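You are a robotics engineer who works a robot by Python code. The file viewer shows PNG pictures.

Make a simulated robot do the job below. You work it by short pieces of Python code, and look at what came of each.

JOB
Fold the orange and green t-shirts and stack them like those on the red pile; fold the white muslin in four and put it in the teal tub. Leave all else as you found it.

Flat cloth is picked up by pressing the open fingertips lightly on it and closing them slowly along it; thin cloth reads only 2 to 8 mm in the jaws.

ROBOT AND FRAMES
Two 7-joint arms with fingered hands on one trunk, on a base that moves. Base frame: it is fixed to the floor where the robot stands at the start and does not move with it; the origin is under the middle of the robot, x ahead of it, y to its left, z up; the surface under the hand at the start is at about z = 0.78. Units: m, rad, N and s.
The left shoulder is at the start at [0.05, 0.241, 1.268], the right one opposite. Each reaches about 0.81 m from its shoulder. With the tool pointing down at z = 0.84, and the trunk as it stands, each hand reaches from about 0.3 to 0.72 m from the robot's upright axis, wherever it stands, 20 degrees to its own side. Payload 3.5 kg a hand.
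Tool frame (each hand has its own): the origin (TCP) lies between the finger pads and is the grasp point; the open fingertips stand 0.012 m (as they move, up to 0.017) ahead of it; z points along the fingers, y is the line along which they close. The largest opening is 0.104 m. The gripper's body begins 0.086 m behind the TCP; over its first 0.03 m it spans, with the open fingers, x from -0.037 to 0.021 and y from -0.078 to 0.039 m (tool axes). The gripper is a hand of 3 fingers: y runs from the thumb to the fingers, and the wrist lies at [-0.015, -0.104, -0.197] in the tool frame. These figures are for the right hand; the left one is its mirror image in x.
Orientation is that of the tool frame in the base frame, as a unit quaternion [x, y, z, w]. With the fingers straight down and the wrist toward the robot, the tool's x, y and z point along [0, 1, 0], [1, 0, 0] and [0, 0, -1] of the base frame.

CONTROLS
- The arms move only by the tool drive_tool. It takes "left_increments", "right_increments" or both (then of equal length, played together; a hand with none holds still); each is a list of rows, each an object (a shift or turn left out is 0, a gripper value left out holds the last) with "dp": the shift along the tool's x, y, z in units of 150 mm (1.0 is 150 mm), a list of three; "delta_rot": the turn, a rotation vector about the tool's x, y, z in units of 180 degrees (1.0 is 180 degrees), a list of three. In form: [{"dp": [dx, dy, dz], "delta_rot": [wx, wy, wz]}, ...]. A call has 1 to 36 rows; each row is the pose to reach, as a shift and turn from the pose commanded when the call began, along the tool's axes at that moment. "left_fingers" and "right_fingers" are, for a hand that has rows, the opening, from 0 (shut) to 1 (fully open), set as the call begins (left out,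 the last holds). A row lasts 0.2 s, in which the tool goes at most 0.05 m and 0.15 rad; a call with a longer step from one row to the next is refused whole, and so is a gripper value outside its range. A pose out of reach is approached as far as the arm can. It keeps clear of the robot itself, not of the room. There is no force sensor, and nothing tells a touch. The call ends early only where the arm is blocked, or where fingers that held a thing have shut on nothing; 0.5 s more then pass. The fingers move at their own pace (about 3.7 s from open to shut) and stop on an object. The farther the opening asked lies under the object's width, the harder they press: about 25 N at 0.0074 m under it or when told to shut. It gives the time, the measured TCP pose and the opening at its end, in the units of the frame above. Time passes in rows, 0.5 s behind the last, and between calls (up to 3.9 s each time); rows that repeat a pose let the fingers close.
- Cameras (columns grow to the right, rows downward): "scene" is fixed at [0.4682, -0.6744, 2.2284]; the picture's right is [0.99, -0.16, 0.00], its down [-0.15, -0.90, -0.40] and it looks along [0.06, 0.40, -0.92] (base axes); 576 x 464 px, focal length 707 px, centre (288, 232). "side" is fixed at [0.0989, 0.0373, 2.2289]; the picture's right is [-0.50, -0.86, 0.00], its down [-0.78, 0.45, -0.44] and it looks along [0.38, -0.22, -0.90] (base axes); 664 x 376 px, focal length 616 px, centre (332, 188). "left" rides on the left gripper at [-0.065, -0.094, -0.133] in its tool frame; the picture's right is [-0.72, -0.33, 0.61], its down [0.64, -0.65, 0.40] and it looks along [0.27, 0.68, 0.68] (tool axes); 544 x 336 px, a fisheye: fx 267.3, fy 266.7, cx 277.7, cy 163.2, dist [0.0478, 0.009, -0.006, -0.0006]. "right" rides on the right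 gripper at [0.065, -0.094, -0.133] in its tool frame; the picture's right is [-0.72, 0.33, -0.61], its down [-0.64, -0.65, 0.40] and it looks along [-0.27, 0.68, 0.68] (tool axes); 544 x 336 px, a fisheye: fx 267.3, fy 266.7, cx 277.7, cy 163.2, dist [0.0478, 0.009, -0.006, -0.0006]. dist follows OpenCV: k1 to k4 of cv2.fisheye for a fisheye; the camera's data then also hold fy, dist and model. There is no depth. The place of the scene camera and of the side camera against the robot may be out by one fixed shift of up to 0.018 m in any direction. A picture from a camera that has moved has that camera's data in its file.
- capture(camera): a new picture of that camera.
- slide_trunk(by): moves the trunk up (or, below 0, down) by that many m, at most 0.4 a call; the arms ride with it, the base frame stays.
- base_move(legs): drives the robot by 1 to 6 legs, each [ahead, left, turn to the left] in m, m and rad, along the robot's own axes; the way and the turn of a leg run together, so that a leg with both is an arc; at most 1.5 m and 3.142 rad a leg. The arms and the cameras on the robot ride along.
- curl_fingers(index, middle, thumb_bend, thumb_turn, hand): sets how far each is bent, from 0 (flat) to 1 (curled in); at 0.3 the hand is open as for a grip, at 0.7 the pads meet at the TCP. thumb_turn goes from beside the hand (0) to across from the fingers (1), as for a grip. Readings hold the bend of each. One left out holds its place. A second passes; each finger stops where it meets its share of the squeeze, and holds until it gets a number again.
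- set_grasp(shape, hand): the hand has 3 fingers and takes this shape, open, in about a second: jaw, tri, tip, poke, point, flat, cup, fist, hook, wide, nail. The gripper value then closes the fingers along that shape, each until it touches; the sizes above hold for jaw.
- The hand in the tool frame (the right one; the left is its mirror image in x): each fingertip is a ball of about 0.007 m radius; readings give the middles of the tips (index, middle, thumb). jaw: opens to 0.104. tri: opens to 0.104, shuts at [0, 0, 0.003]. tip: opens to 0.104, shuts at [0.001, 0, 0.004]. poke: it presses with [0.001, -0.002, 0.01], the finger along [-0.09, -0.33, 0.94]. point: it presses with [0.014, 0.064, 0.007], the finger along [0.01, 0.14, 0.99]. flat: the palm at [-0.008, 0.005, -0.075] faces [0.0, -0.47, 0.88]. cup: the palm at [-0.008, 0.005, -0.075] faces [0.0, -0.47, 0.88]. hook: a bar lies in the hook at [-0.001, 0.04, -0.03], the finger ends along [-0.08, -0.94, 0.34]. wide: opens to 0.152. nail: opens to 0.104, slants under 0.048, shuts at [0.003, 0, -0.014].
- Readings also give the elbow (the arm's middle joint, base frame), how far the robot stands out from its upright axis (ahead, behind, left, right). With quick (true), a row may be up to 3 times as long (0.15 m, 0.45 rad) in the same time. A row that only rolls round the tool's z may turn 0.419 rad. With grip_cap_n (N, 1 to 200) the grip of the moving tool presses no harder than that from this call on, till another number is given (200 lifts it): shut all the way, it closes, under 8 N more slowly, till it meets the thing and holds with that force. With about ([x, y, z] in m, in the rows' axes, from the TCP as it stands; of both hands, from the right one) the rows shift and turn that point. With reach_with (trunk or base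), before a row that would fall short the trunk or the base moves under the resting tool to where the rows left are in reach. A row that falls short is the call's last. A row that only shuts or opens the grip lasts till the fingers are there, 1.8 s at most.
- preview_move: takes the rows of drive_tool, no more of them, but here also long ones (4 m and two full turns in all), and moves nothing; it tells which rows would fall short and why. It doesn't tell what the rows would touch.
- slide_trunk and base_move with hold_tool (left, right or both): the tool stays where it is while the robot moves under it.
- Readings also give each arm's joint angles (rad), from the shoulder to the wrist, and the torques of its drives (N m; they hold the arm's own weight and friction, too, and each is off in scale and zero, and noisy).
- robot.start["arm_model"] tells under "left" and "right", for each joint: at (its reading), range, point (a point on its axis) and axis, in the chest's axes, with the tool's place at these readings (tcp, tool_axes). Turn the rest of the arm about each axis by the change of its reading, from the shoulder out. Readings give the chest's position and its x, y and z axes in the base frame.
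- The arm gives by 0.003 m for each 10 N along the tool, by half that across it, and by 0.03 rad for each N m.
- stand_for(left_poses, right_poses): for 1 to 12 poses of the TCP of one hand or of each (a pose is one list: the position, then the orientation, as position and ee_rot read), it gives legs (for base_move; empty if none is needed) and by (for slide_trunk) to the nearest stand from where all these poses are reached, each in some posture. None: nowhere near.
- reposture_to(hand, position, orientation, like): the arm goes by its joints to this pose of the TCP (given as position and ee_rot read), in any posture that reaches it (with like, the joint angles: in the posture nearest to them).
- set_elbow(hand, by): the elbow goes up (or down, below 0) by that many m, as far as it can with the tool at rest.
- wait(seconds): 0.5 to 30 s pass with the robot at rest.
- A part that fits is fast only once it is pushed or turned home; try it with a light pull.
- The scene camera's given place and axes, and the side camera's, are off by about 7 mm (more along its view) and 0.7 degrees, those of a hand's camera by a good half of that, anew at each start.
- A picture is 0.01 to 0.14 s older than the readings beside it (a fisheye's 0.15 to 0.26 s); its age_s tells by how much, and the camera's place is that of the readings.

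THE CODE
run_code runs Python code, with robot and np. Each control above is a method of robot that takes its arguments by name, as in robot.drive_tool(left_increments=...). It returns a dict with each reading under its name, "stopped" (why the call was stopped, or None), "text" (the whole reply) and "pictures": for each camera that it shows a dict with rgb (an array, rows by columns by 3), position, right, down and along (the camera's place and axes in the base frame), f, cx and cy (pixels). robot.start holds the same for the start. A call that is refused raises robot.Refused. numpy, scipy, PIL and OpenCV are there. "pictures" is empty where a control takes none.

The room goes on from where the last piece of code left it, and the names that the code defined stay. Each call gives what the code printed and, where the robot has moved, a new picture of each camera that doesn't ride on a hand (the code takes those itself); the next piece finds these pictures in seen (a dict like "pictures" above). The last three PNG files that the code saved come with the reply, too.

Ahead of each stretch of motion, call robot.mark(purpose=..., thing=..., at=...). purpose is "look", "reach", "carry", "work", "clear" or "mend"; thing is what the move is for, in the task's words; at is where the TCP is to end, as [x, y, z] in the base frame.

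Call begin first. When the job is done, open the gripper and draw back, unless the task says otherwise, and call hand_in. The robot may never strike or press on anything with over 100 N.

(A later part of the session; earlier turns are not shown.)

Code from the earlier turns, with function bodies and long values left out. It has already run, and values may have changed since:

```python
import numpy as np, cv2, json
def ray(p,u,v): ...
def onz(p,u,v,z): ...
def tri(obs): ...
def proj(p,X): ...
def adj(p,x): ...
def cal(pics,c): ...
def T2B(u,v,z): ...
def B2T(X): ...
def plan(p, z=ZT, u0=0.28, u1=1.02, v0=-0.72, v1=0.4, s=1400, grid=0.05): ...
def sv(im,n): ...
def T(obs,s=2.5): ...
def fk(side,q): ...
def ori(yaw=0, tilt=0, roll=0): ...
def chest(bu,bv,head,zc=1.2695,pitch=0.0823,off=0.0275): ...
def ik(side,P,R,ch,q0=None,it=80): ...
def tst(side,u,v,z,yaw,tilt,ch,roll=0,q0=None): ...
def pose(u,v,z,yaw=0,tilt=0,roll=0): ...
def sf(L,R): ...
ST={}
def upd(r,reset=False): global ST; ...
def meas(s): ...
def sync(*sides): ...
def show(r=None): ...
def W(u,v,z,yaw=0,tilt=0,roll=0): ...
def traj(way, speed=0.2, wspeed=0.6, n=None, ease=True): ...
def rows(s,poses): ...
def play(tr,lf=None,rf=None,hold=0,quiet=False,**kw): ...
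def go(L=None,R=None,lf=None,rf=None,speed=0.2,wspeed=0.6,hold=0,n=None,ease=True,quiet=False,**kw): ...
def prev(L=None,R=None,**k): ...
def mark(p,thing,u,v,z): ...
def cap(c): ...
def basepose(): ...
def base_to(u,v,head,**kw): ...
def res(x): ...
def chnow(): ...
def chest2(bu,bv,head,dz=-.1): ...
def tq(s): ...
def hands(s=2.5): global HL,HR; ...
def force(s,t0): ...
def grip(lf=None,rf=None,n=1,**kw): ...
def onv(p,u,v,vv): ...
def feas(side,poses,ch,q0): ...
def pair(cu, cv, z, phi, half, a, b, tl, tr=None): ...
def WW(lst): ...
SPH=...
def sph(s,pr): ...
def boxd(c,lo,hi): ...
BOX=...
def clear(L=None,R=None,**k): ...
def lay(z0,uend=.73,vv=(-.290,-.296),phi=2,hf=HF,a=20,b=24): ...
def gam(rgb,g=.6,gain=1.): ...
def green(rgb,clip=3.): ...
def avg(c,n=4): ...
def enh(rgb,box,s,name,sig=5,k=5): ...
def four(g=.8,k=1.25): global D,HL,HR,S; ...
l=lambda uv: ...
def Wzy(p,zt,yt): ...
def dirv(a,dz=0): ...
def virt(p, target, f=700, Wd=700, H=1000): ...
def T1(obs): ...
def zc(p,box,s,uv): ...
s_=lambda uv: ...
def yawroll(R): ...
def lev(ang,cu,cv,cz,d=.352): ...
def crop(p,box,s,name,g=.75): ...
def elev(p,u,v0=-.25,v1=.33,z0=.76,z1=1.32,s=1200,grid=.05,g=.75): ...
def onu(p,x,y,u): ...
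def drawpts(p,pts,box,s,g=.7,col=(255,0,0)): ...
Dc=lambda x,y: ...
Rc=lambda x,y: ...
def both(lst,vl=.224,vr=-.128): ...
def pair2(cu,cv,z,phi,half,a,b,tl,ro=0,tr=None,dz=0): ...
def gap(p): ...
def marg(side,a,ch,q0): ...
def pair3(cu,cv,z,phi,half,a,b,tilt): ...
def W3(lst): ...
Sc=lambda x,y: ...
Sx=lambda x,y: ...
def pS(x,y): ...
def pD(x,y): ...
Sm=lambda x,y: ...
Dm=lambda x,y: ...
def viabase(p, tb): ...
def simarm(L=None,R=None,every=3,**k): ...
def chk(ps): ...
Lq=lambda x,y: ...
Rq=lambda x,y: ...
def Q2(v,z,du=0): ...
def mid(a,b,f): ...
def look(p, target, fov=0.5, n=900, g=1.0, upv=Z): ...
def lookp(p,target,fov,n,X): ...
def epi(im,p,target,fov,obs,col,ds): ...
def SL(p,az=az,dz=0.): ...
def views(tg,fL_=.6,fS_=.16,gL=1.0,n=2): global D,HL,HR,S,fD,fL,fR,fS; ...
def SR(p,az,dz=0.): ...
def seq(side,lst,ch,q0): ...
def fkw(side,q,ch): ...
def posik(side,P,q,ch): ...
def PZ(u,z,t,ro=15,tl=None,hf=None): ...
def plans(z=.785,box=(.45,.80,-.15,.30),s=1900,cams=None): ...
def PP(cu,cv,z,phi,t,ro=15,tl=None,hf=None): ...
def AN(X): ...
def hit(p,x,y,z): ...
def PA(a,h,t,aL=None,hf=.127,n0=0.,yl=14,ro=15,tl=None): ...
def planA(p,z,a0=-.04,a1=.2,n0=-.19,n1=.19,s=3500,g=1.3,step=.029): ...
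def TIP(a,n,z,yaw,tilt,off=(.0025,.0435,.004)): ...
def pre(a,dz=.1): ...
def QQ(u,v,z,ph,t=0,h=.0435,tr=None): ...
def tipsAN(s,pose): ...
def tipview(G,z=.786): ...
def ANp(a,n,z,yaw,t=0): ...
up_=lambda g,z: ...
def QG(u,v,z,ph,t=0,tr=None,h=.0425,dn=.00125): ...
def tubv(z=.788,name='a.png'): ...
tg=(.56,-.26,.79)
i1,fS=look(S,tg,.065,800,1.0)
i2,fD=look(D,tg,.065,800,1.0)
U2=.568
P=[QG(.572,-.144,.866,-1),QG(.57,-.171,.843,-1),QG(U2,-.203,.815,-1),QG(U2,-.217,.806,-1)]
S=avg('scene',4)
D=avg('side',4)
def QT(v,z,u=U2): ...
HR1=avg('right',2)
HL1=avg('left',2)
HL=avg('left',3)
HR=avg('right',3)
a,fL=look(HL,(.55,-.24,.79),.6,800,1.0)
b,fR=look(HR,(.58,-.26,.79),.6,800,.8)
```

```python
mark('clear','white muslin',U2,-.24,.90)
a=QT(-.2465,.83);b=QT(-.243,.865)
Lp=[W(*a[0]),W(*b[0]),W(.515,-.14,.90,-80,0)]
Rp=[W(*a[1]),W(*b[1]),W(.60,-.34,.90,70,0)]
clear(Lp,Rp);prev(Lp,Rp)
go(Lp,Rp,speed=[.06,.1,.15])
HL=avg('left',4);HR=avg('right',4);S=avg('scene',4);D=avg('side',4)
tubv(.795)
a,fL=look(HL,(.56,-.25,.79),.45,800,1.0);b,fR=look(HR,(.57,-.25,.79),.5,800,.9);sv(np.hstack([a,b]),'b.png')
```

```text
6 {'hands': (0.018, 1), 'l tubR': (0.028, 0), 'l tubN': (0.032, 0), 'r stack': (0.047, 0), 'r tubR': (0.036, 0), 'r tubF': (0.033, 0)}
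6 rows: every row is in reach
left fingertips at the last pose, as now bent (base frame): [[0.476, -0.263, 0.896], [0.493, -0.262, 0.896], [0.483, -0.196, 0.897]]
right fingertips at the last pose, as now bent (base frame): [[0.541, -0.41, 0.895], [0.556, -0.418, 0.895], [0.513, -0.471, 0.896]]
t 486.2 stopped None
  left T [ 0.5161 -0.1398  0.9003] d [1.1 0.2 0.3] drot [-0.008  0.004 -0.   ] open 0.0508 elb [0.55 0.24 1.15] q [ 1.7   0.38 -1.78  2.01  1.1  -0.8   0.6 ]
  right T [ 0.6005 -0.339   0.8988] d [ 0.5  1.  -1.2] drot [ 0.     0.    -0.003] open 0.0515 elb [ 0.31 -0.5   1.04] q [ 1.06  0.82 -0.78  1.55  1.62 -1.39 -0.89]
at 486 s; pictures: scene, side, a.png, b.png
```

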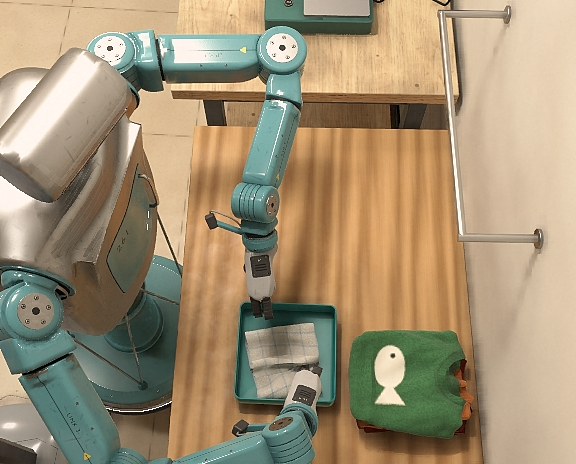

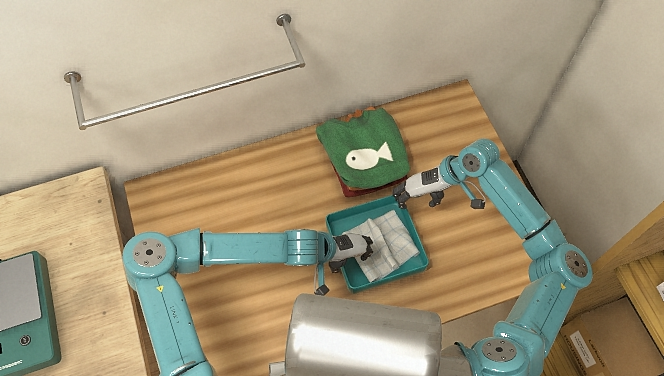

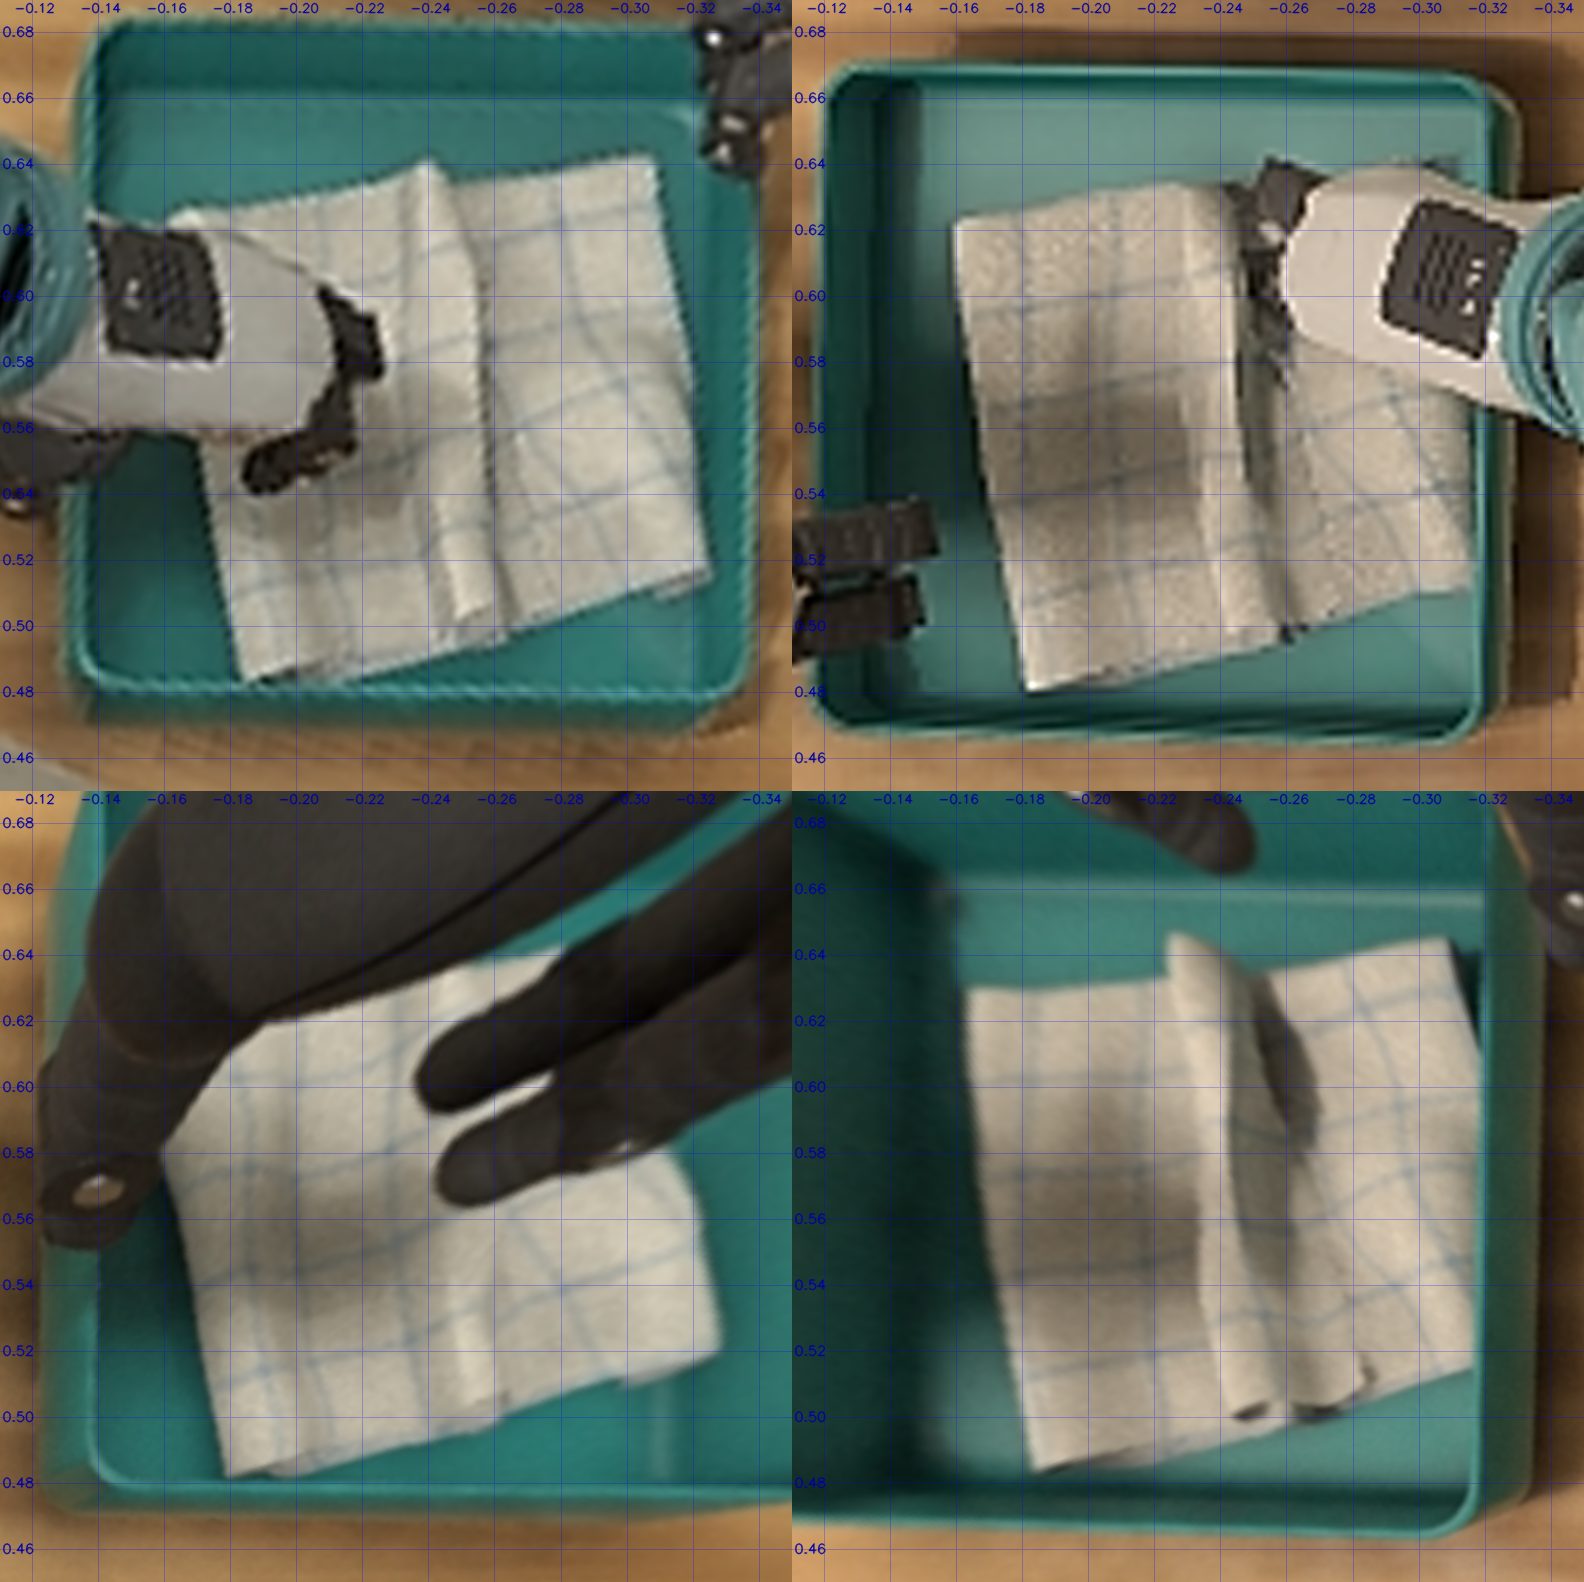

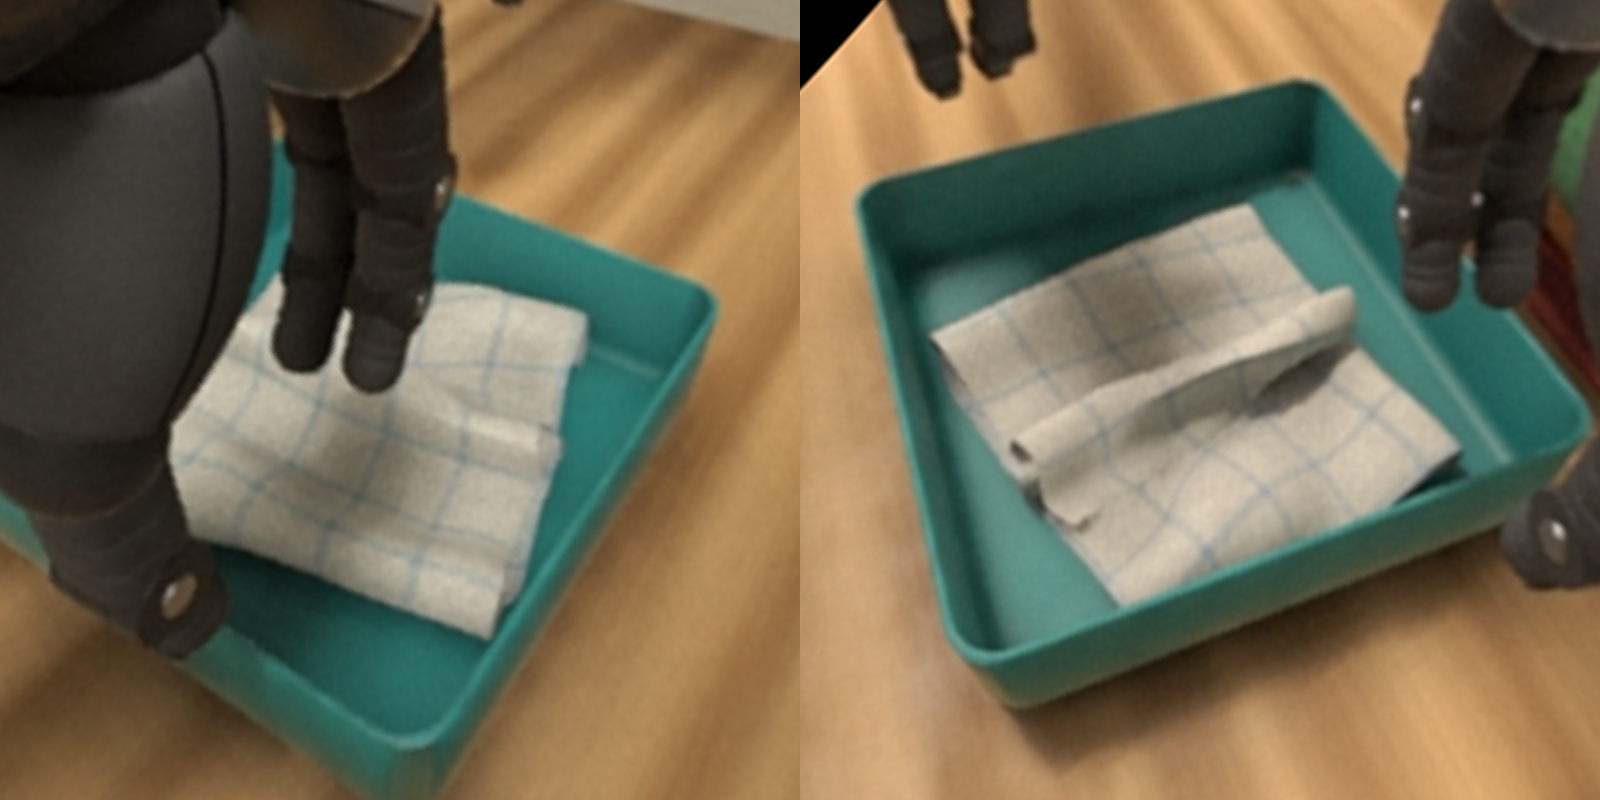

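```python
show()
```

```text
t 486.2 stopped None
  left T [ 0.5161 -0.1398  0.9003] d [1.1 0.2 0.3] drot [-0.008  0.004 -0.   ] open 0.0508 elb [0.55 0.24 1.15] q [ 1.7   0.38 -1.78  2.01  1.1  -0.8   0.6 ]
  right T [ 0.6005 -0.339   0.8988] d [ 0.5  1.  -1.2] drot [ 0.     0.    -0.003] open 0.0515 elb [ 0.31 -0.5   1.04] q [ 1.06  0.82 -0.78  1.55  1.62 -1.39 -0.89]
at 486 s; pictures: none, as the robot has not moved
```

```python
views((.57,-.24,.795),fL_=.55,fS_=.085,n=4)
tubv(.795,'c.png')
```

```text
at 486 s; pictures: a.png, b.png, c.png
```

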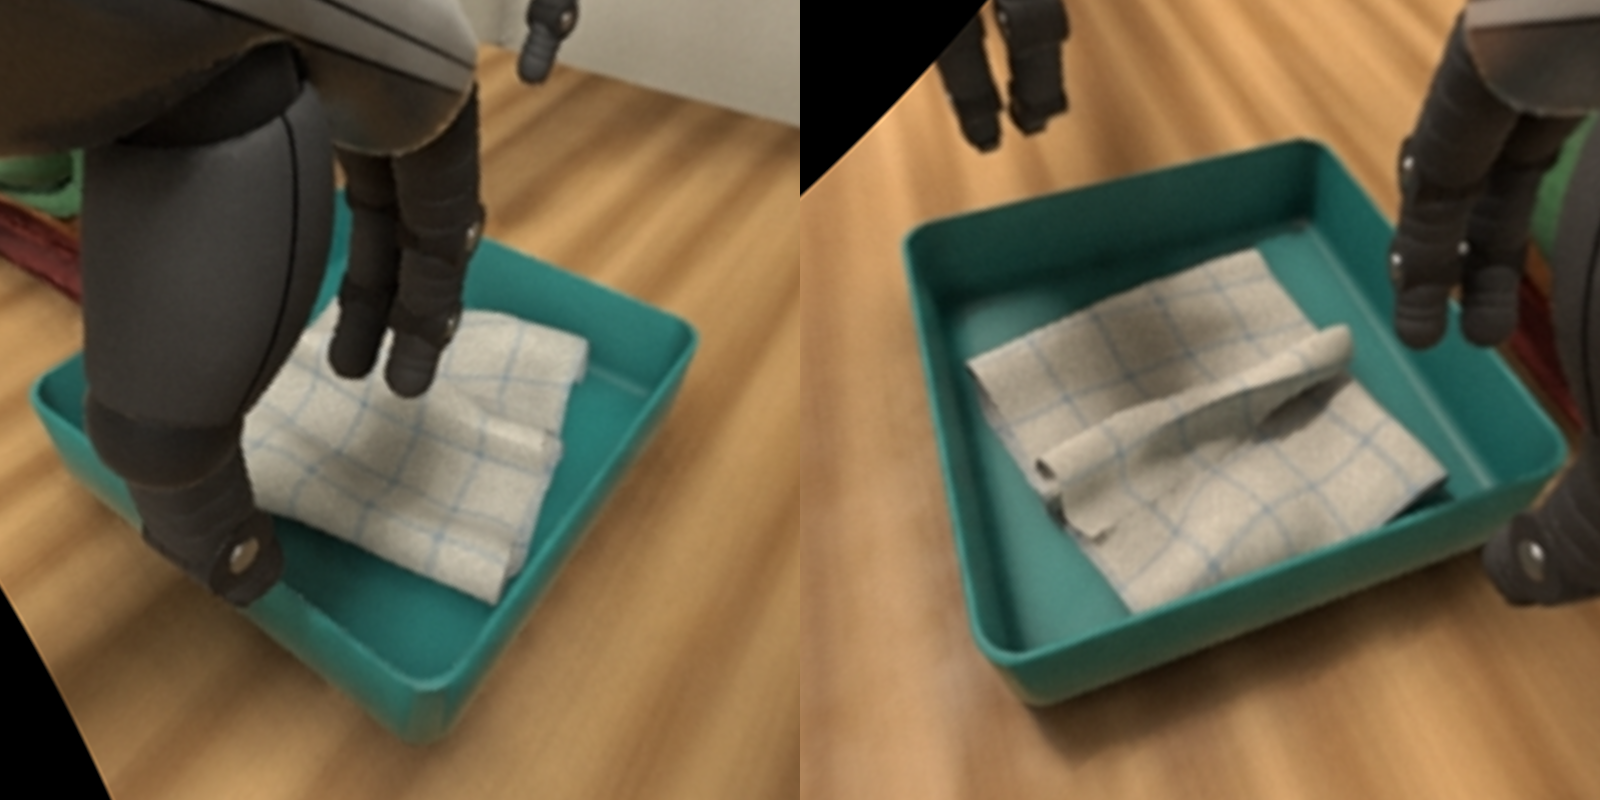

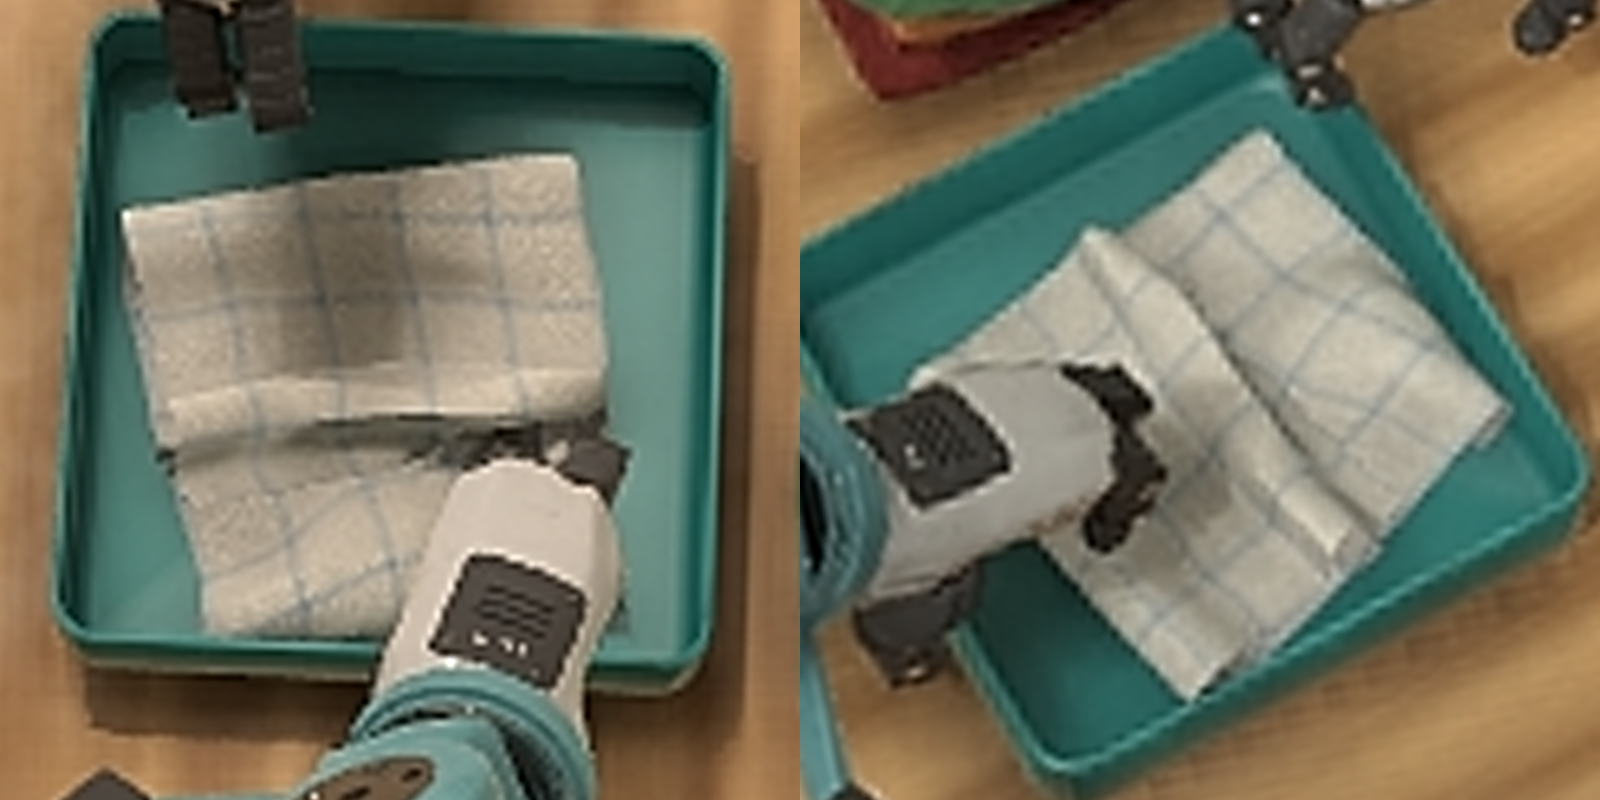

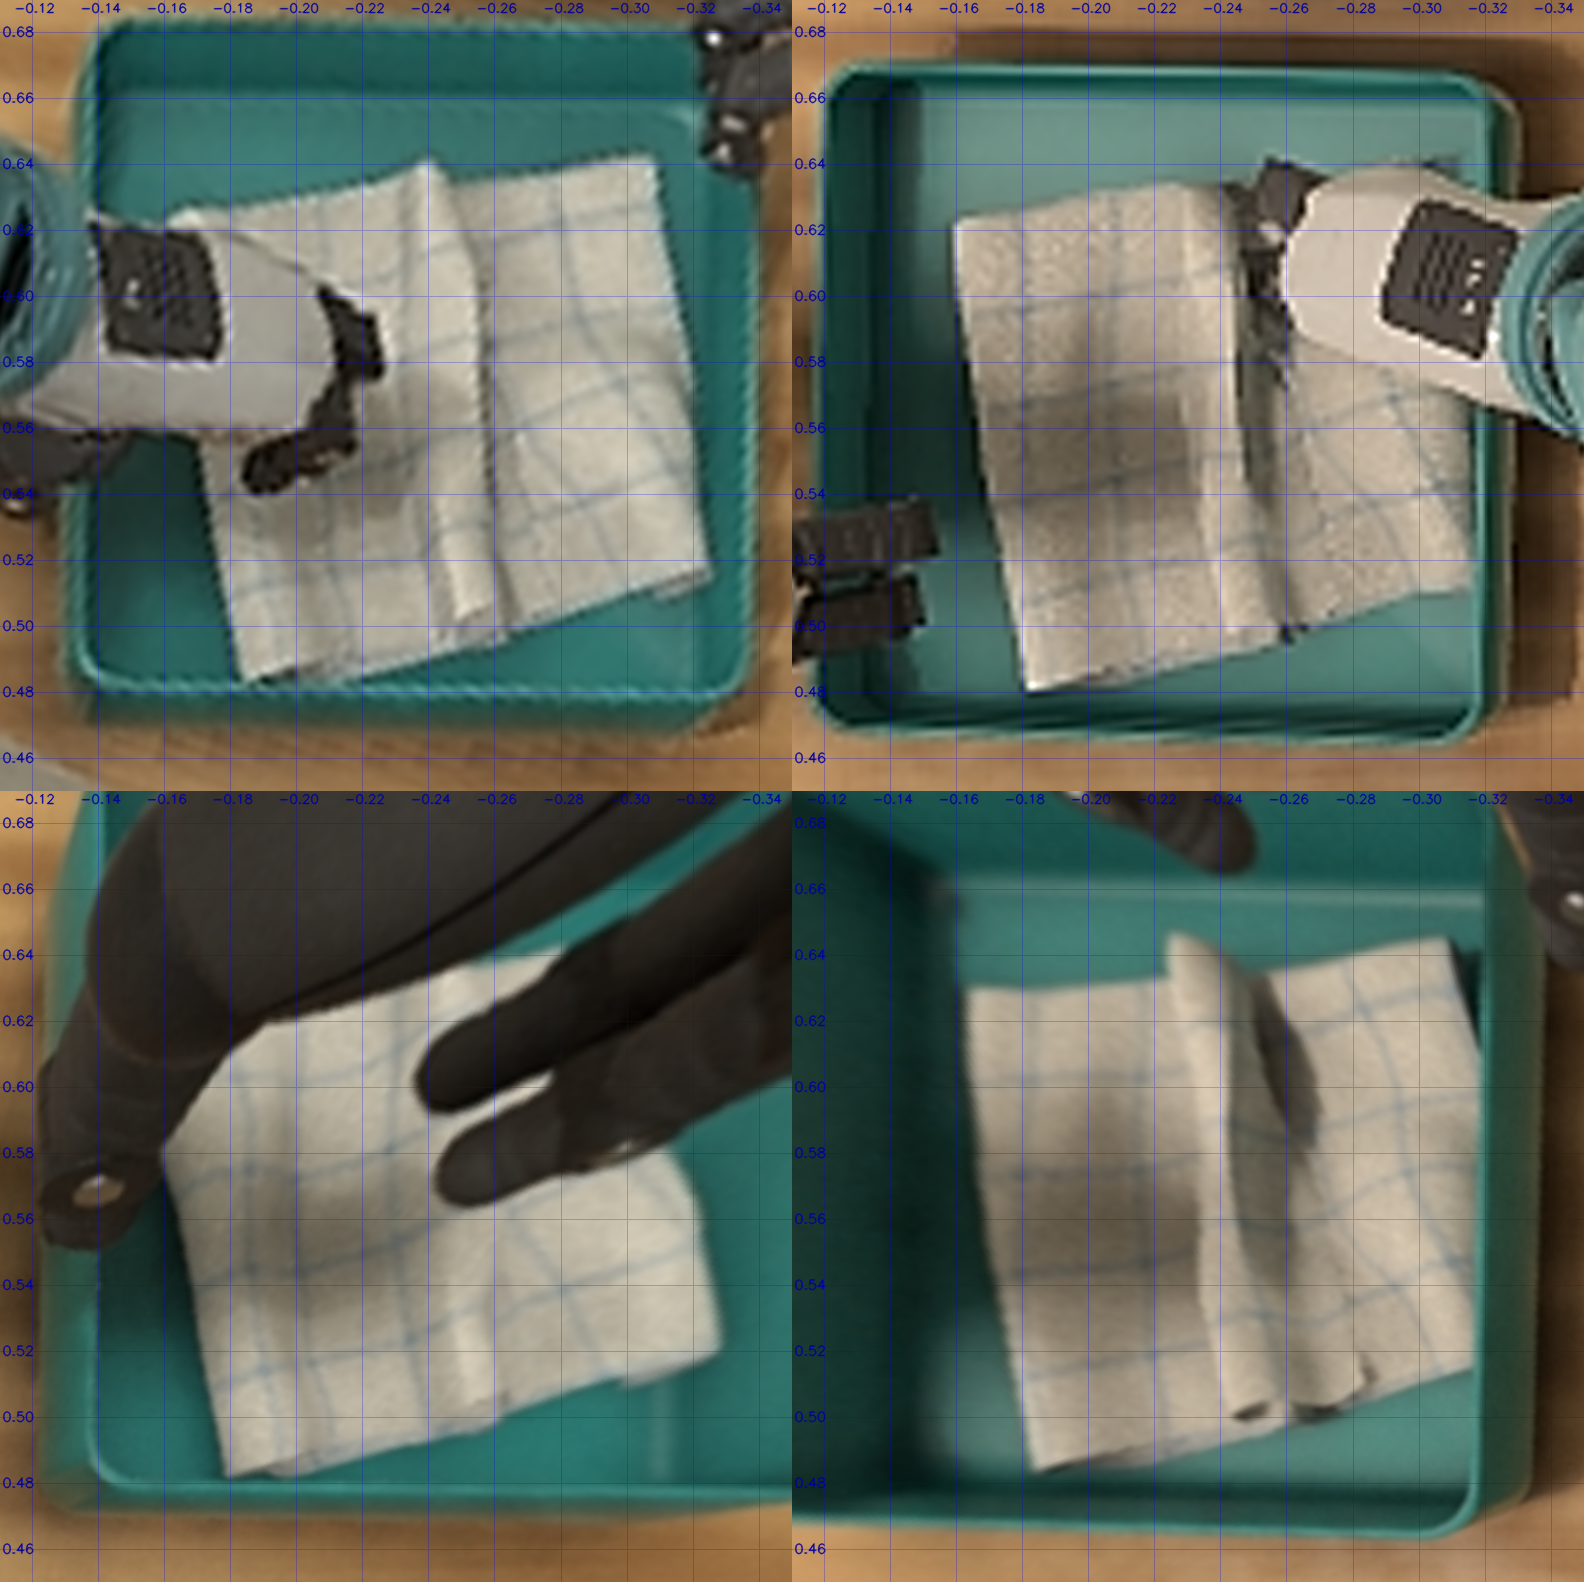

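```python
HR=avg('right',12);HL=avg('left',8)
a,fR=look(HR,(.565,-.255,.798),.28,1400,.85);sv(a,'a.png')
b,fL=look(HL,(.53,-.24,.798),.33,1000,1.1);sv(b,'b.png')
print(B2T(HR['position']),B2T(HL['position']))
print(SPH); print(BOX)
```

```text
[ 0.5028 -0.4085  1.0359] [ 0.433  -0.0558  1.0323]
[[ 0.     0.03  -0.02   0.02 ]
 [ 0.     0.04  -0.055  0.022]
 [ 0.    -0.03  -0.02   0.014]
 [ 0.    -0.04  -0.06   0.022]
 [-0.005  0.015 -0.09   0.032]
 [-0.008 -0.02  -0.11   0.035]
 [-0.012 -0.05  -0.14   0.038]
 [-0.015 -0.08  -0.17   0.045]
 [-0.015 -0.104 -0.197  0.05 ]
 [ 0.068 -0.1   -0.142  0.023]
 [ 0.04  -0.09  -0.155  0.012]]
{'rail': ((0.826, -0.155, 1.21), (0.845, 0.3, 1.232)), 'bracket': ((0.826, -0.155, 1.21), (0.96, -0.135, 1.232)), 'wall': ((0.955, -2, 0), (2, 2, 3)), 'bench': ((0.3, 0.34, 0), (1, 2, 0.905)), 'stack': ((0.69, -0.395, 0.78), (0.93, -0.185, 0.88)), 'tubL': ((0.47, -0.134, 0.78), (0.67, -0.13, 0.83)), 'tubR': ((0.47, -0.329, 0.78), (0.67, -0.325, 0.83)), 'tubF': ((0.665, -0.329, 0.78), (0.669, -0.13, 0.83)), 'tubN': ((0.47, -0.329, 0.78), (0.474, -0.13, 0.83))}
at 486 s; pictures: a.png, b.png
```

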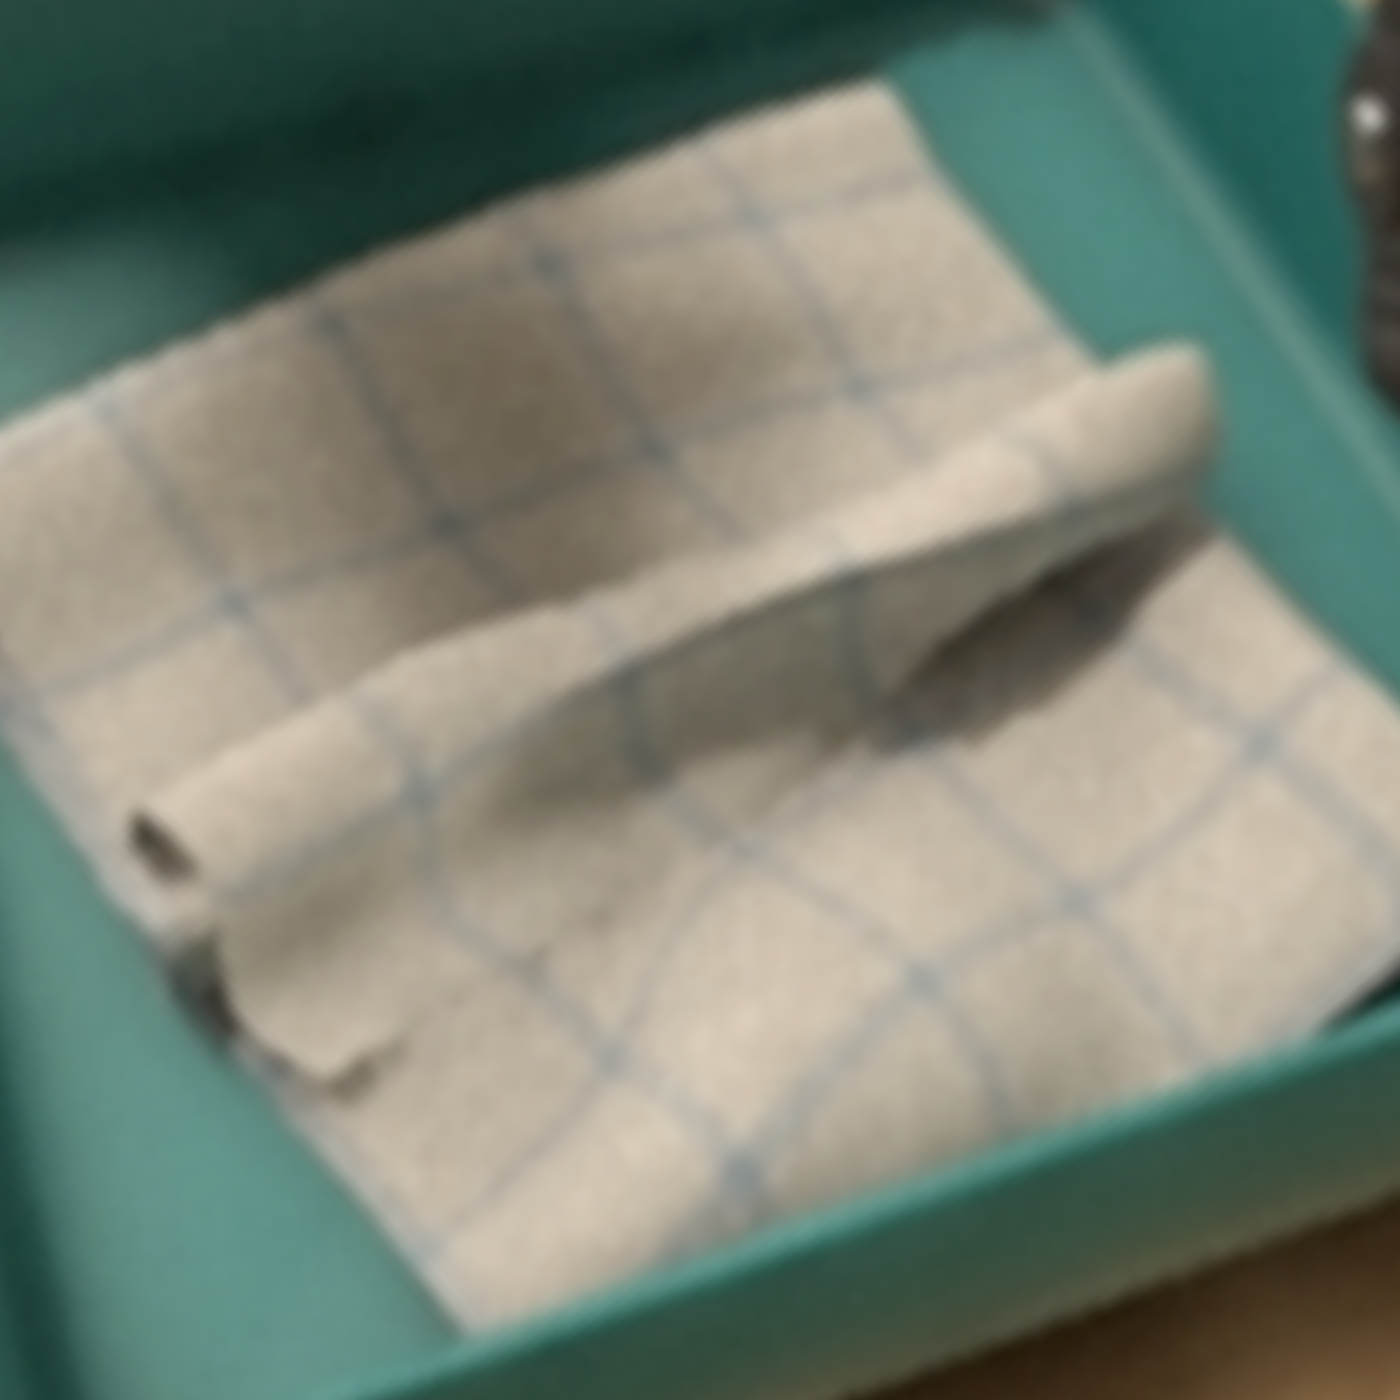

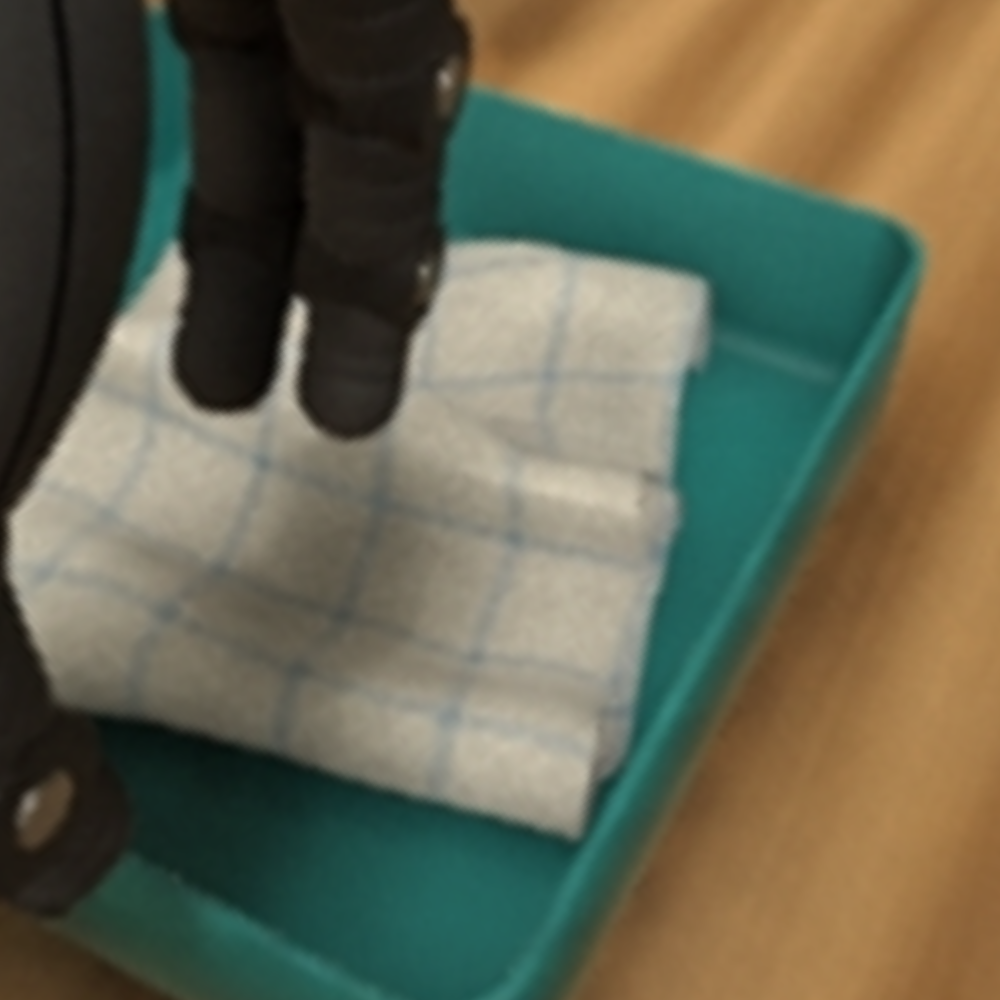

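```python
def FP(side,u,v,zl,yaw,tilt=0):
    # pose that puts the middle of the index/middle tips (jaw open) at (u,v), lowest point at zl
    R_=ori(yaw,tilt,0);t=np.array([.0025 if side=='left' else -.0025,.059,.0035])
    return (T2B(u,v,zl+.007)-R_@t,R_)
Lp=[FP('left',.585,-.180,.85,-82),FP('left',.602,-.180,.81,-83),FP('left',.602,-.180,.7868,-83)]
Rp=[FP('right',.612,-.275,.85,88),FP('right',.611,-.268,.815,95),FP('right',.611,-.264,.805,95)]
print([B2T(a[0]).round(3) for a in Lp],[B2T(a[0]).round(3) for a in Rp])
simarm(Lp,Rp,every=3,speed=.12)
prev(Lp,Rp,speed=.12)
simarm(None,Rp+[FP('right',.607,-.228,.79,95),FP('right',.616,-.30,.79,95)],every=3,speed=.12)
```

```text
[array([ 0.574, -0.122,  0.86 ]), array([ 0.592, -0.122,  0.82 ]), array([ 0.592, -0.122,  0.797])] [array([ 0.607, -0.334,  0.86 ]), array([ 0.614, -0.327,  0.825]), array([ 0.614, -0.323,  0.816])]
left 0.0 [ 1.51  0.45 -1.63  1.84  1.2  -0.84  0.22] elb [0.54 0.26 1.1 ] wr [ 0.57 -0.02  1.07]
left 0.0 [ 1.3   0.41 -1.53  1.64  1.19 -0.82 -0.05] elb [0.53 0.25 1.05] wr [ 0.59 -0.02  1.01]
left 0.0 [ 1.25  0.41 -1.5   1.61  1.17 -0.83 -0.08] elb [0.52 0.25 1.03] wr [ 0.59 -0.02  0.99]
right 0.0 [ 1.15  0.75 -0.93  1.36  1.72 -1.44 -1.21] elb [ 0.34 -0.49  1.05] wr [ 0.61 -0.44  1.07]
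right 0.0 [ 1.17  0.63 -1.05  1.13  1.75 -1.46 -1.49] elb [ 0.36 -0.46  1.04] wr [ 0.64 -0.43  1.02]
right 0.0 [ 1.17  0.62 -1.06  1.13  1.75 -1.45 -1.5 ] elb [ 0.36 -0.46  1.04] wr [ 0.64 -0.43  1.01]
7 rows: every row is in reach
left fingertips at the last pose, as now bent (base frame): [[0.554, -0.259, 0.793], [0.571, -0.26, 0.793], [0.564, -0.193, 0.794]]
right fingertips at the last pose, as now bent (base frame): [[0.544, -0.394, 0.81], [0.56, -0.395, 0.81], [0.543, -0.461, 0.812]]
right 0.0 [ 1.15  0.73 -0.94  1.33  1.72 -1.45 -1.24] elb [ 0.34 -0.49  1.05] wr [ 0.61 -0.44  1.06]
right 0.0 [ 1.15  0.61 -1.06  1.14  1.73 -1.43 -1.48] elb [ 0.36 -0.46  1.04] wr [ 0.64 -0.41  1.01]
right 0.0 [ 1.15  0.6  -1.08  1.14  1.73 -1.4  -1.48] elb [ 0.36 -0.46  1.03] wr [ 0.64 -0.41  1.  ]
right 0.0 [ 1.19  0.61 -1.07  0.95  1.77 -1.48 -1.65] elb [ 0.37 -0.46  1.04] wr [ 0.64 -0.46  1.  ]
at 486 s; pictures: scene, side
```

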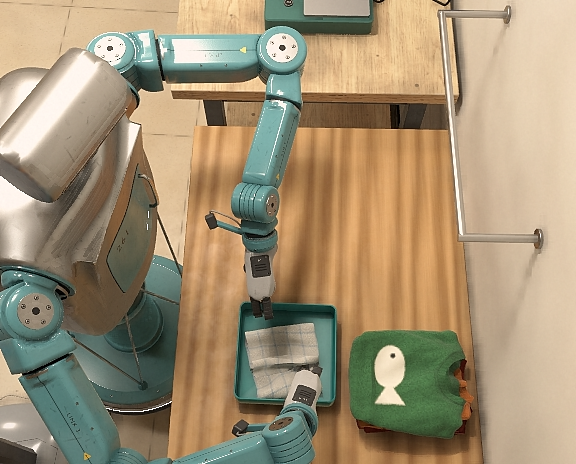

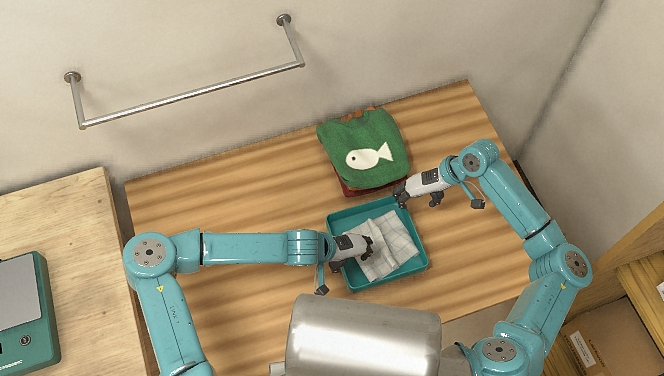

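```python
am=robot.start['arm_model']['right']
try: print([j['range'] for j in am['joints']])
except Exception as e: print(am)
Lp=[FP('left',.580,-.182,.862,-82),FP('left',.602,-.181,.825,-83),FP('left',.602,-.181,.7945,-83)]
Rp=[FP('right',.613,-.280,.862,82),FP('right',.611,-.273,.83,92),FP('right',.611,-.268,.806,92)]
mark('mend','white muslin',*B2T(Rp[-1][0]))
go(Lp,Rp,lf=1,rf=1,speed=.085)
for s in('left','right'): print(ST[s+'_fingertips'],ST[s+'_joint torques'],ST[s+'_bend'])
def tips(s):
    P,R_=meas(s);return B2T(P+np.array(ST[s+'_fingertips'])@R_.T)
print(tips('left').round(4),tips('right').round(4))
views((.60,-.24,.80),fL_=.4,fS_=.085,n=2)
```

```text
{'at': [0.29531, 2.07764, 0.36966, 2.15496, 1.91096, -1.22958, 0.72641], 'range': [[-1.15192, 2.96706], [-0.40143, 2.56563], [-2.56563, 2.56563], [0.03491, 2.51327], [-2.86234, 2.86234], [-2.00713, 2.00713], [-3.00197, 3.00197]], 'point': [[0.02, -0.1735, 0.0], [0.02, -0.2405, 0.0], [0.0072, -0.3196, 0.042], [0.0004, -0.4992, 0.1565], [0.0761, -0.4614, 0.1966], [0.2172, -0.3424, 0.2387], [0.2538, -0.342, 0.1976]], 'axis': [[0.0, -1.0, 0.0], [-0.9567, 0.0, -0.2911], [-0.1413, -0.8743, 0.4644], [-0.583, 0.4526, 0.6747], [0.7454, 0.6285, 0.2225], [0.4993, -0.7474, 0.4384], [0.6657, 0.0071, -0.7462]], 'slides': [False, False, False, False, False, False, False], 'tcp': [0.3375, -0.3257, 0.0508], 'tool_axes': [[-0.005, 1.0, 0.005], [0.9966, 0.0046, 0.0826], [0.0826, 0.0054, -0.9966]]}
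t 488.6 stopped None
  left T [ 0.5935 -0.123   0.8049] d [ 1.1 -0.2 -0.1] drot [-0.004  0.    -0.002] open 0.1015 elb [0.55 0.24 1.11] q [ 1.55  0.38 -1.88  1.62  1.32 -0.56  0.07]
  right T [ 0.6111 -0.3261  0.8155] d [ 0.6  0.9 -1. ] drot [-0.    -0.002 -0.004] open 0.099 elb [ 0.35 -0.46  1.02] q [ 1.07  0.6  -0.87  1.17  1.62 -1.5  -1.44]
[[-0.0063, 0.0597, 0.003], [0.0116, 0.0595, 0.0051], [-0.0005, -0.0599, 0.0022]] [14.56, 0.67, 6.23, 1.47, 0.23, 0.66, -0.03] [0.31, 0.3, 0.3, 0.97]
[[0.0058, 0.0585, 0.0032], [-0.0113, 0.0589, 0.0034], [0.0014, -0.0592, 0.0022]] [13.61, 2.99, 4.64, 2.65, 0.52, 0.14, 0.0] [0.3, 0.3, 0.33, 0.97]
[[ 0.5946 -0.183   0.8021]
 [ 0.6124 -0.1806  0.8   ]
 [ 0.5855 -0.0636  0.8025]] [[ 0.6031 -0.2679  0.8123]
 [ 0.6202 -0.2668  0.8121]
 [ 0.612  -0.3853  0.8133]]
at 489 s; pictures: scene, side, a.png, b.png
```

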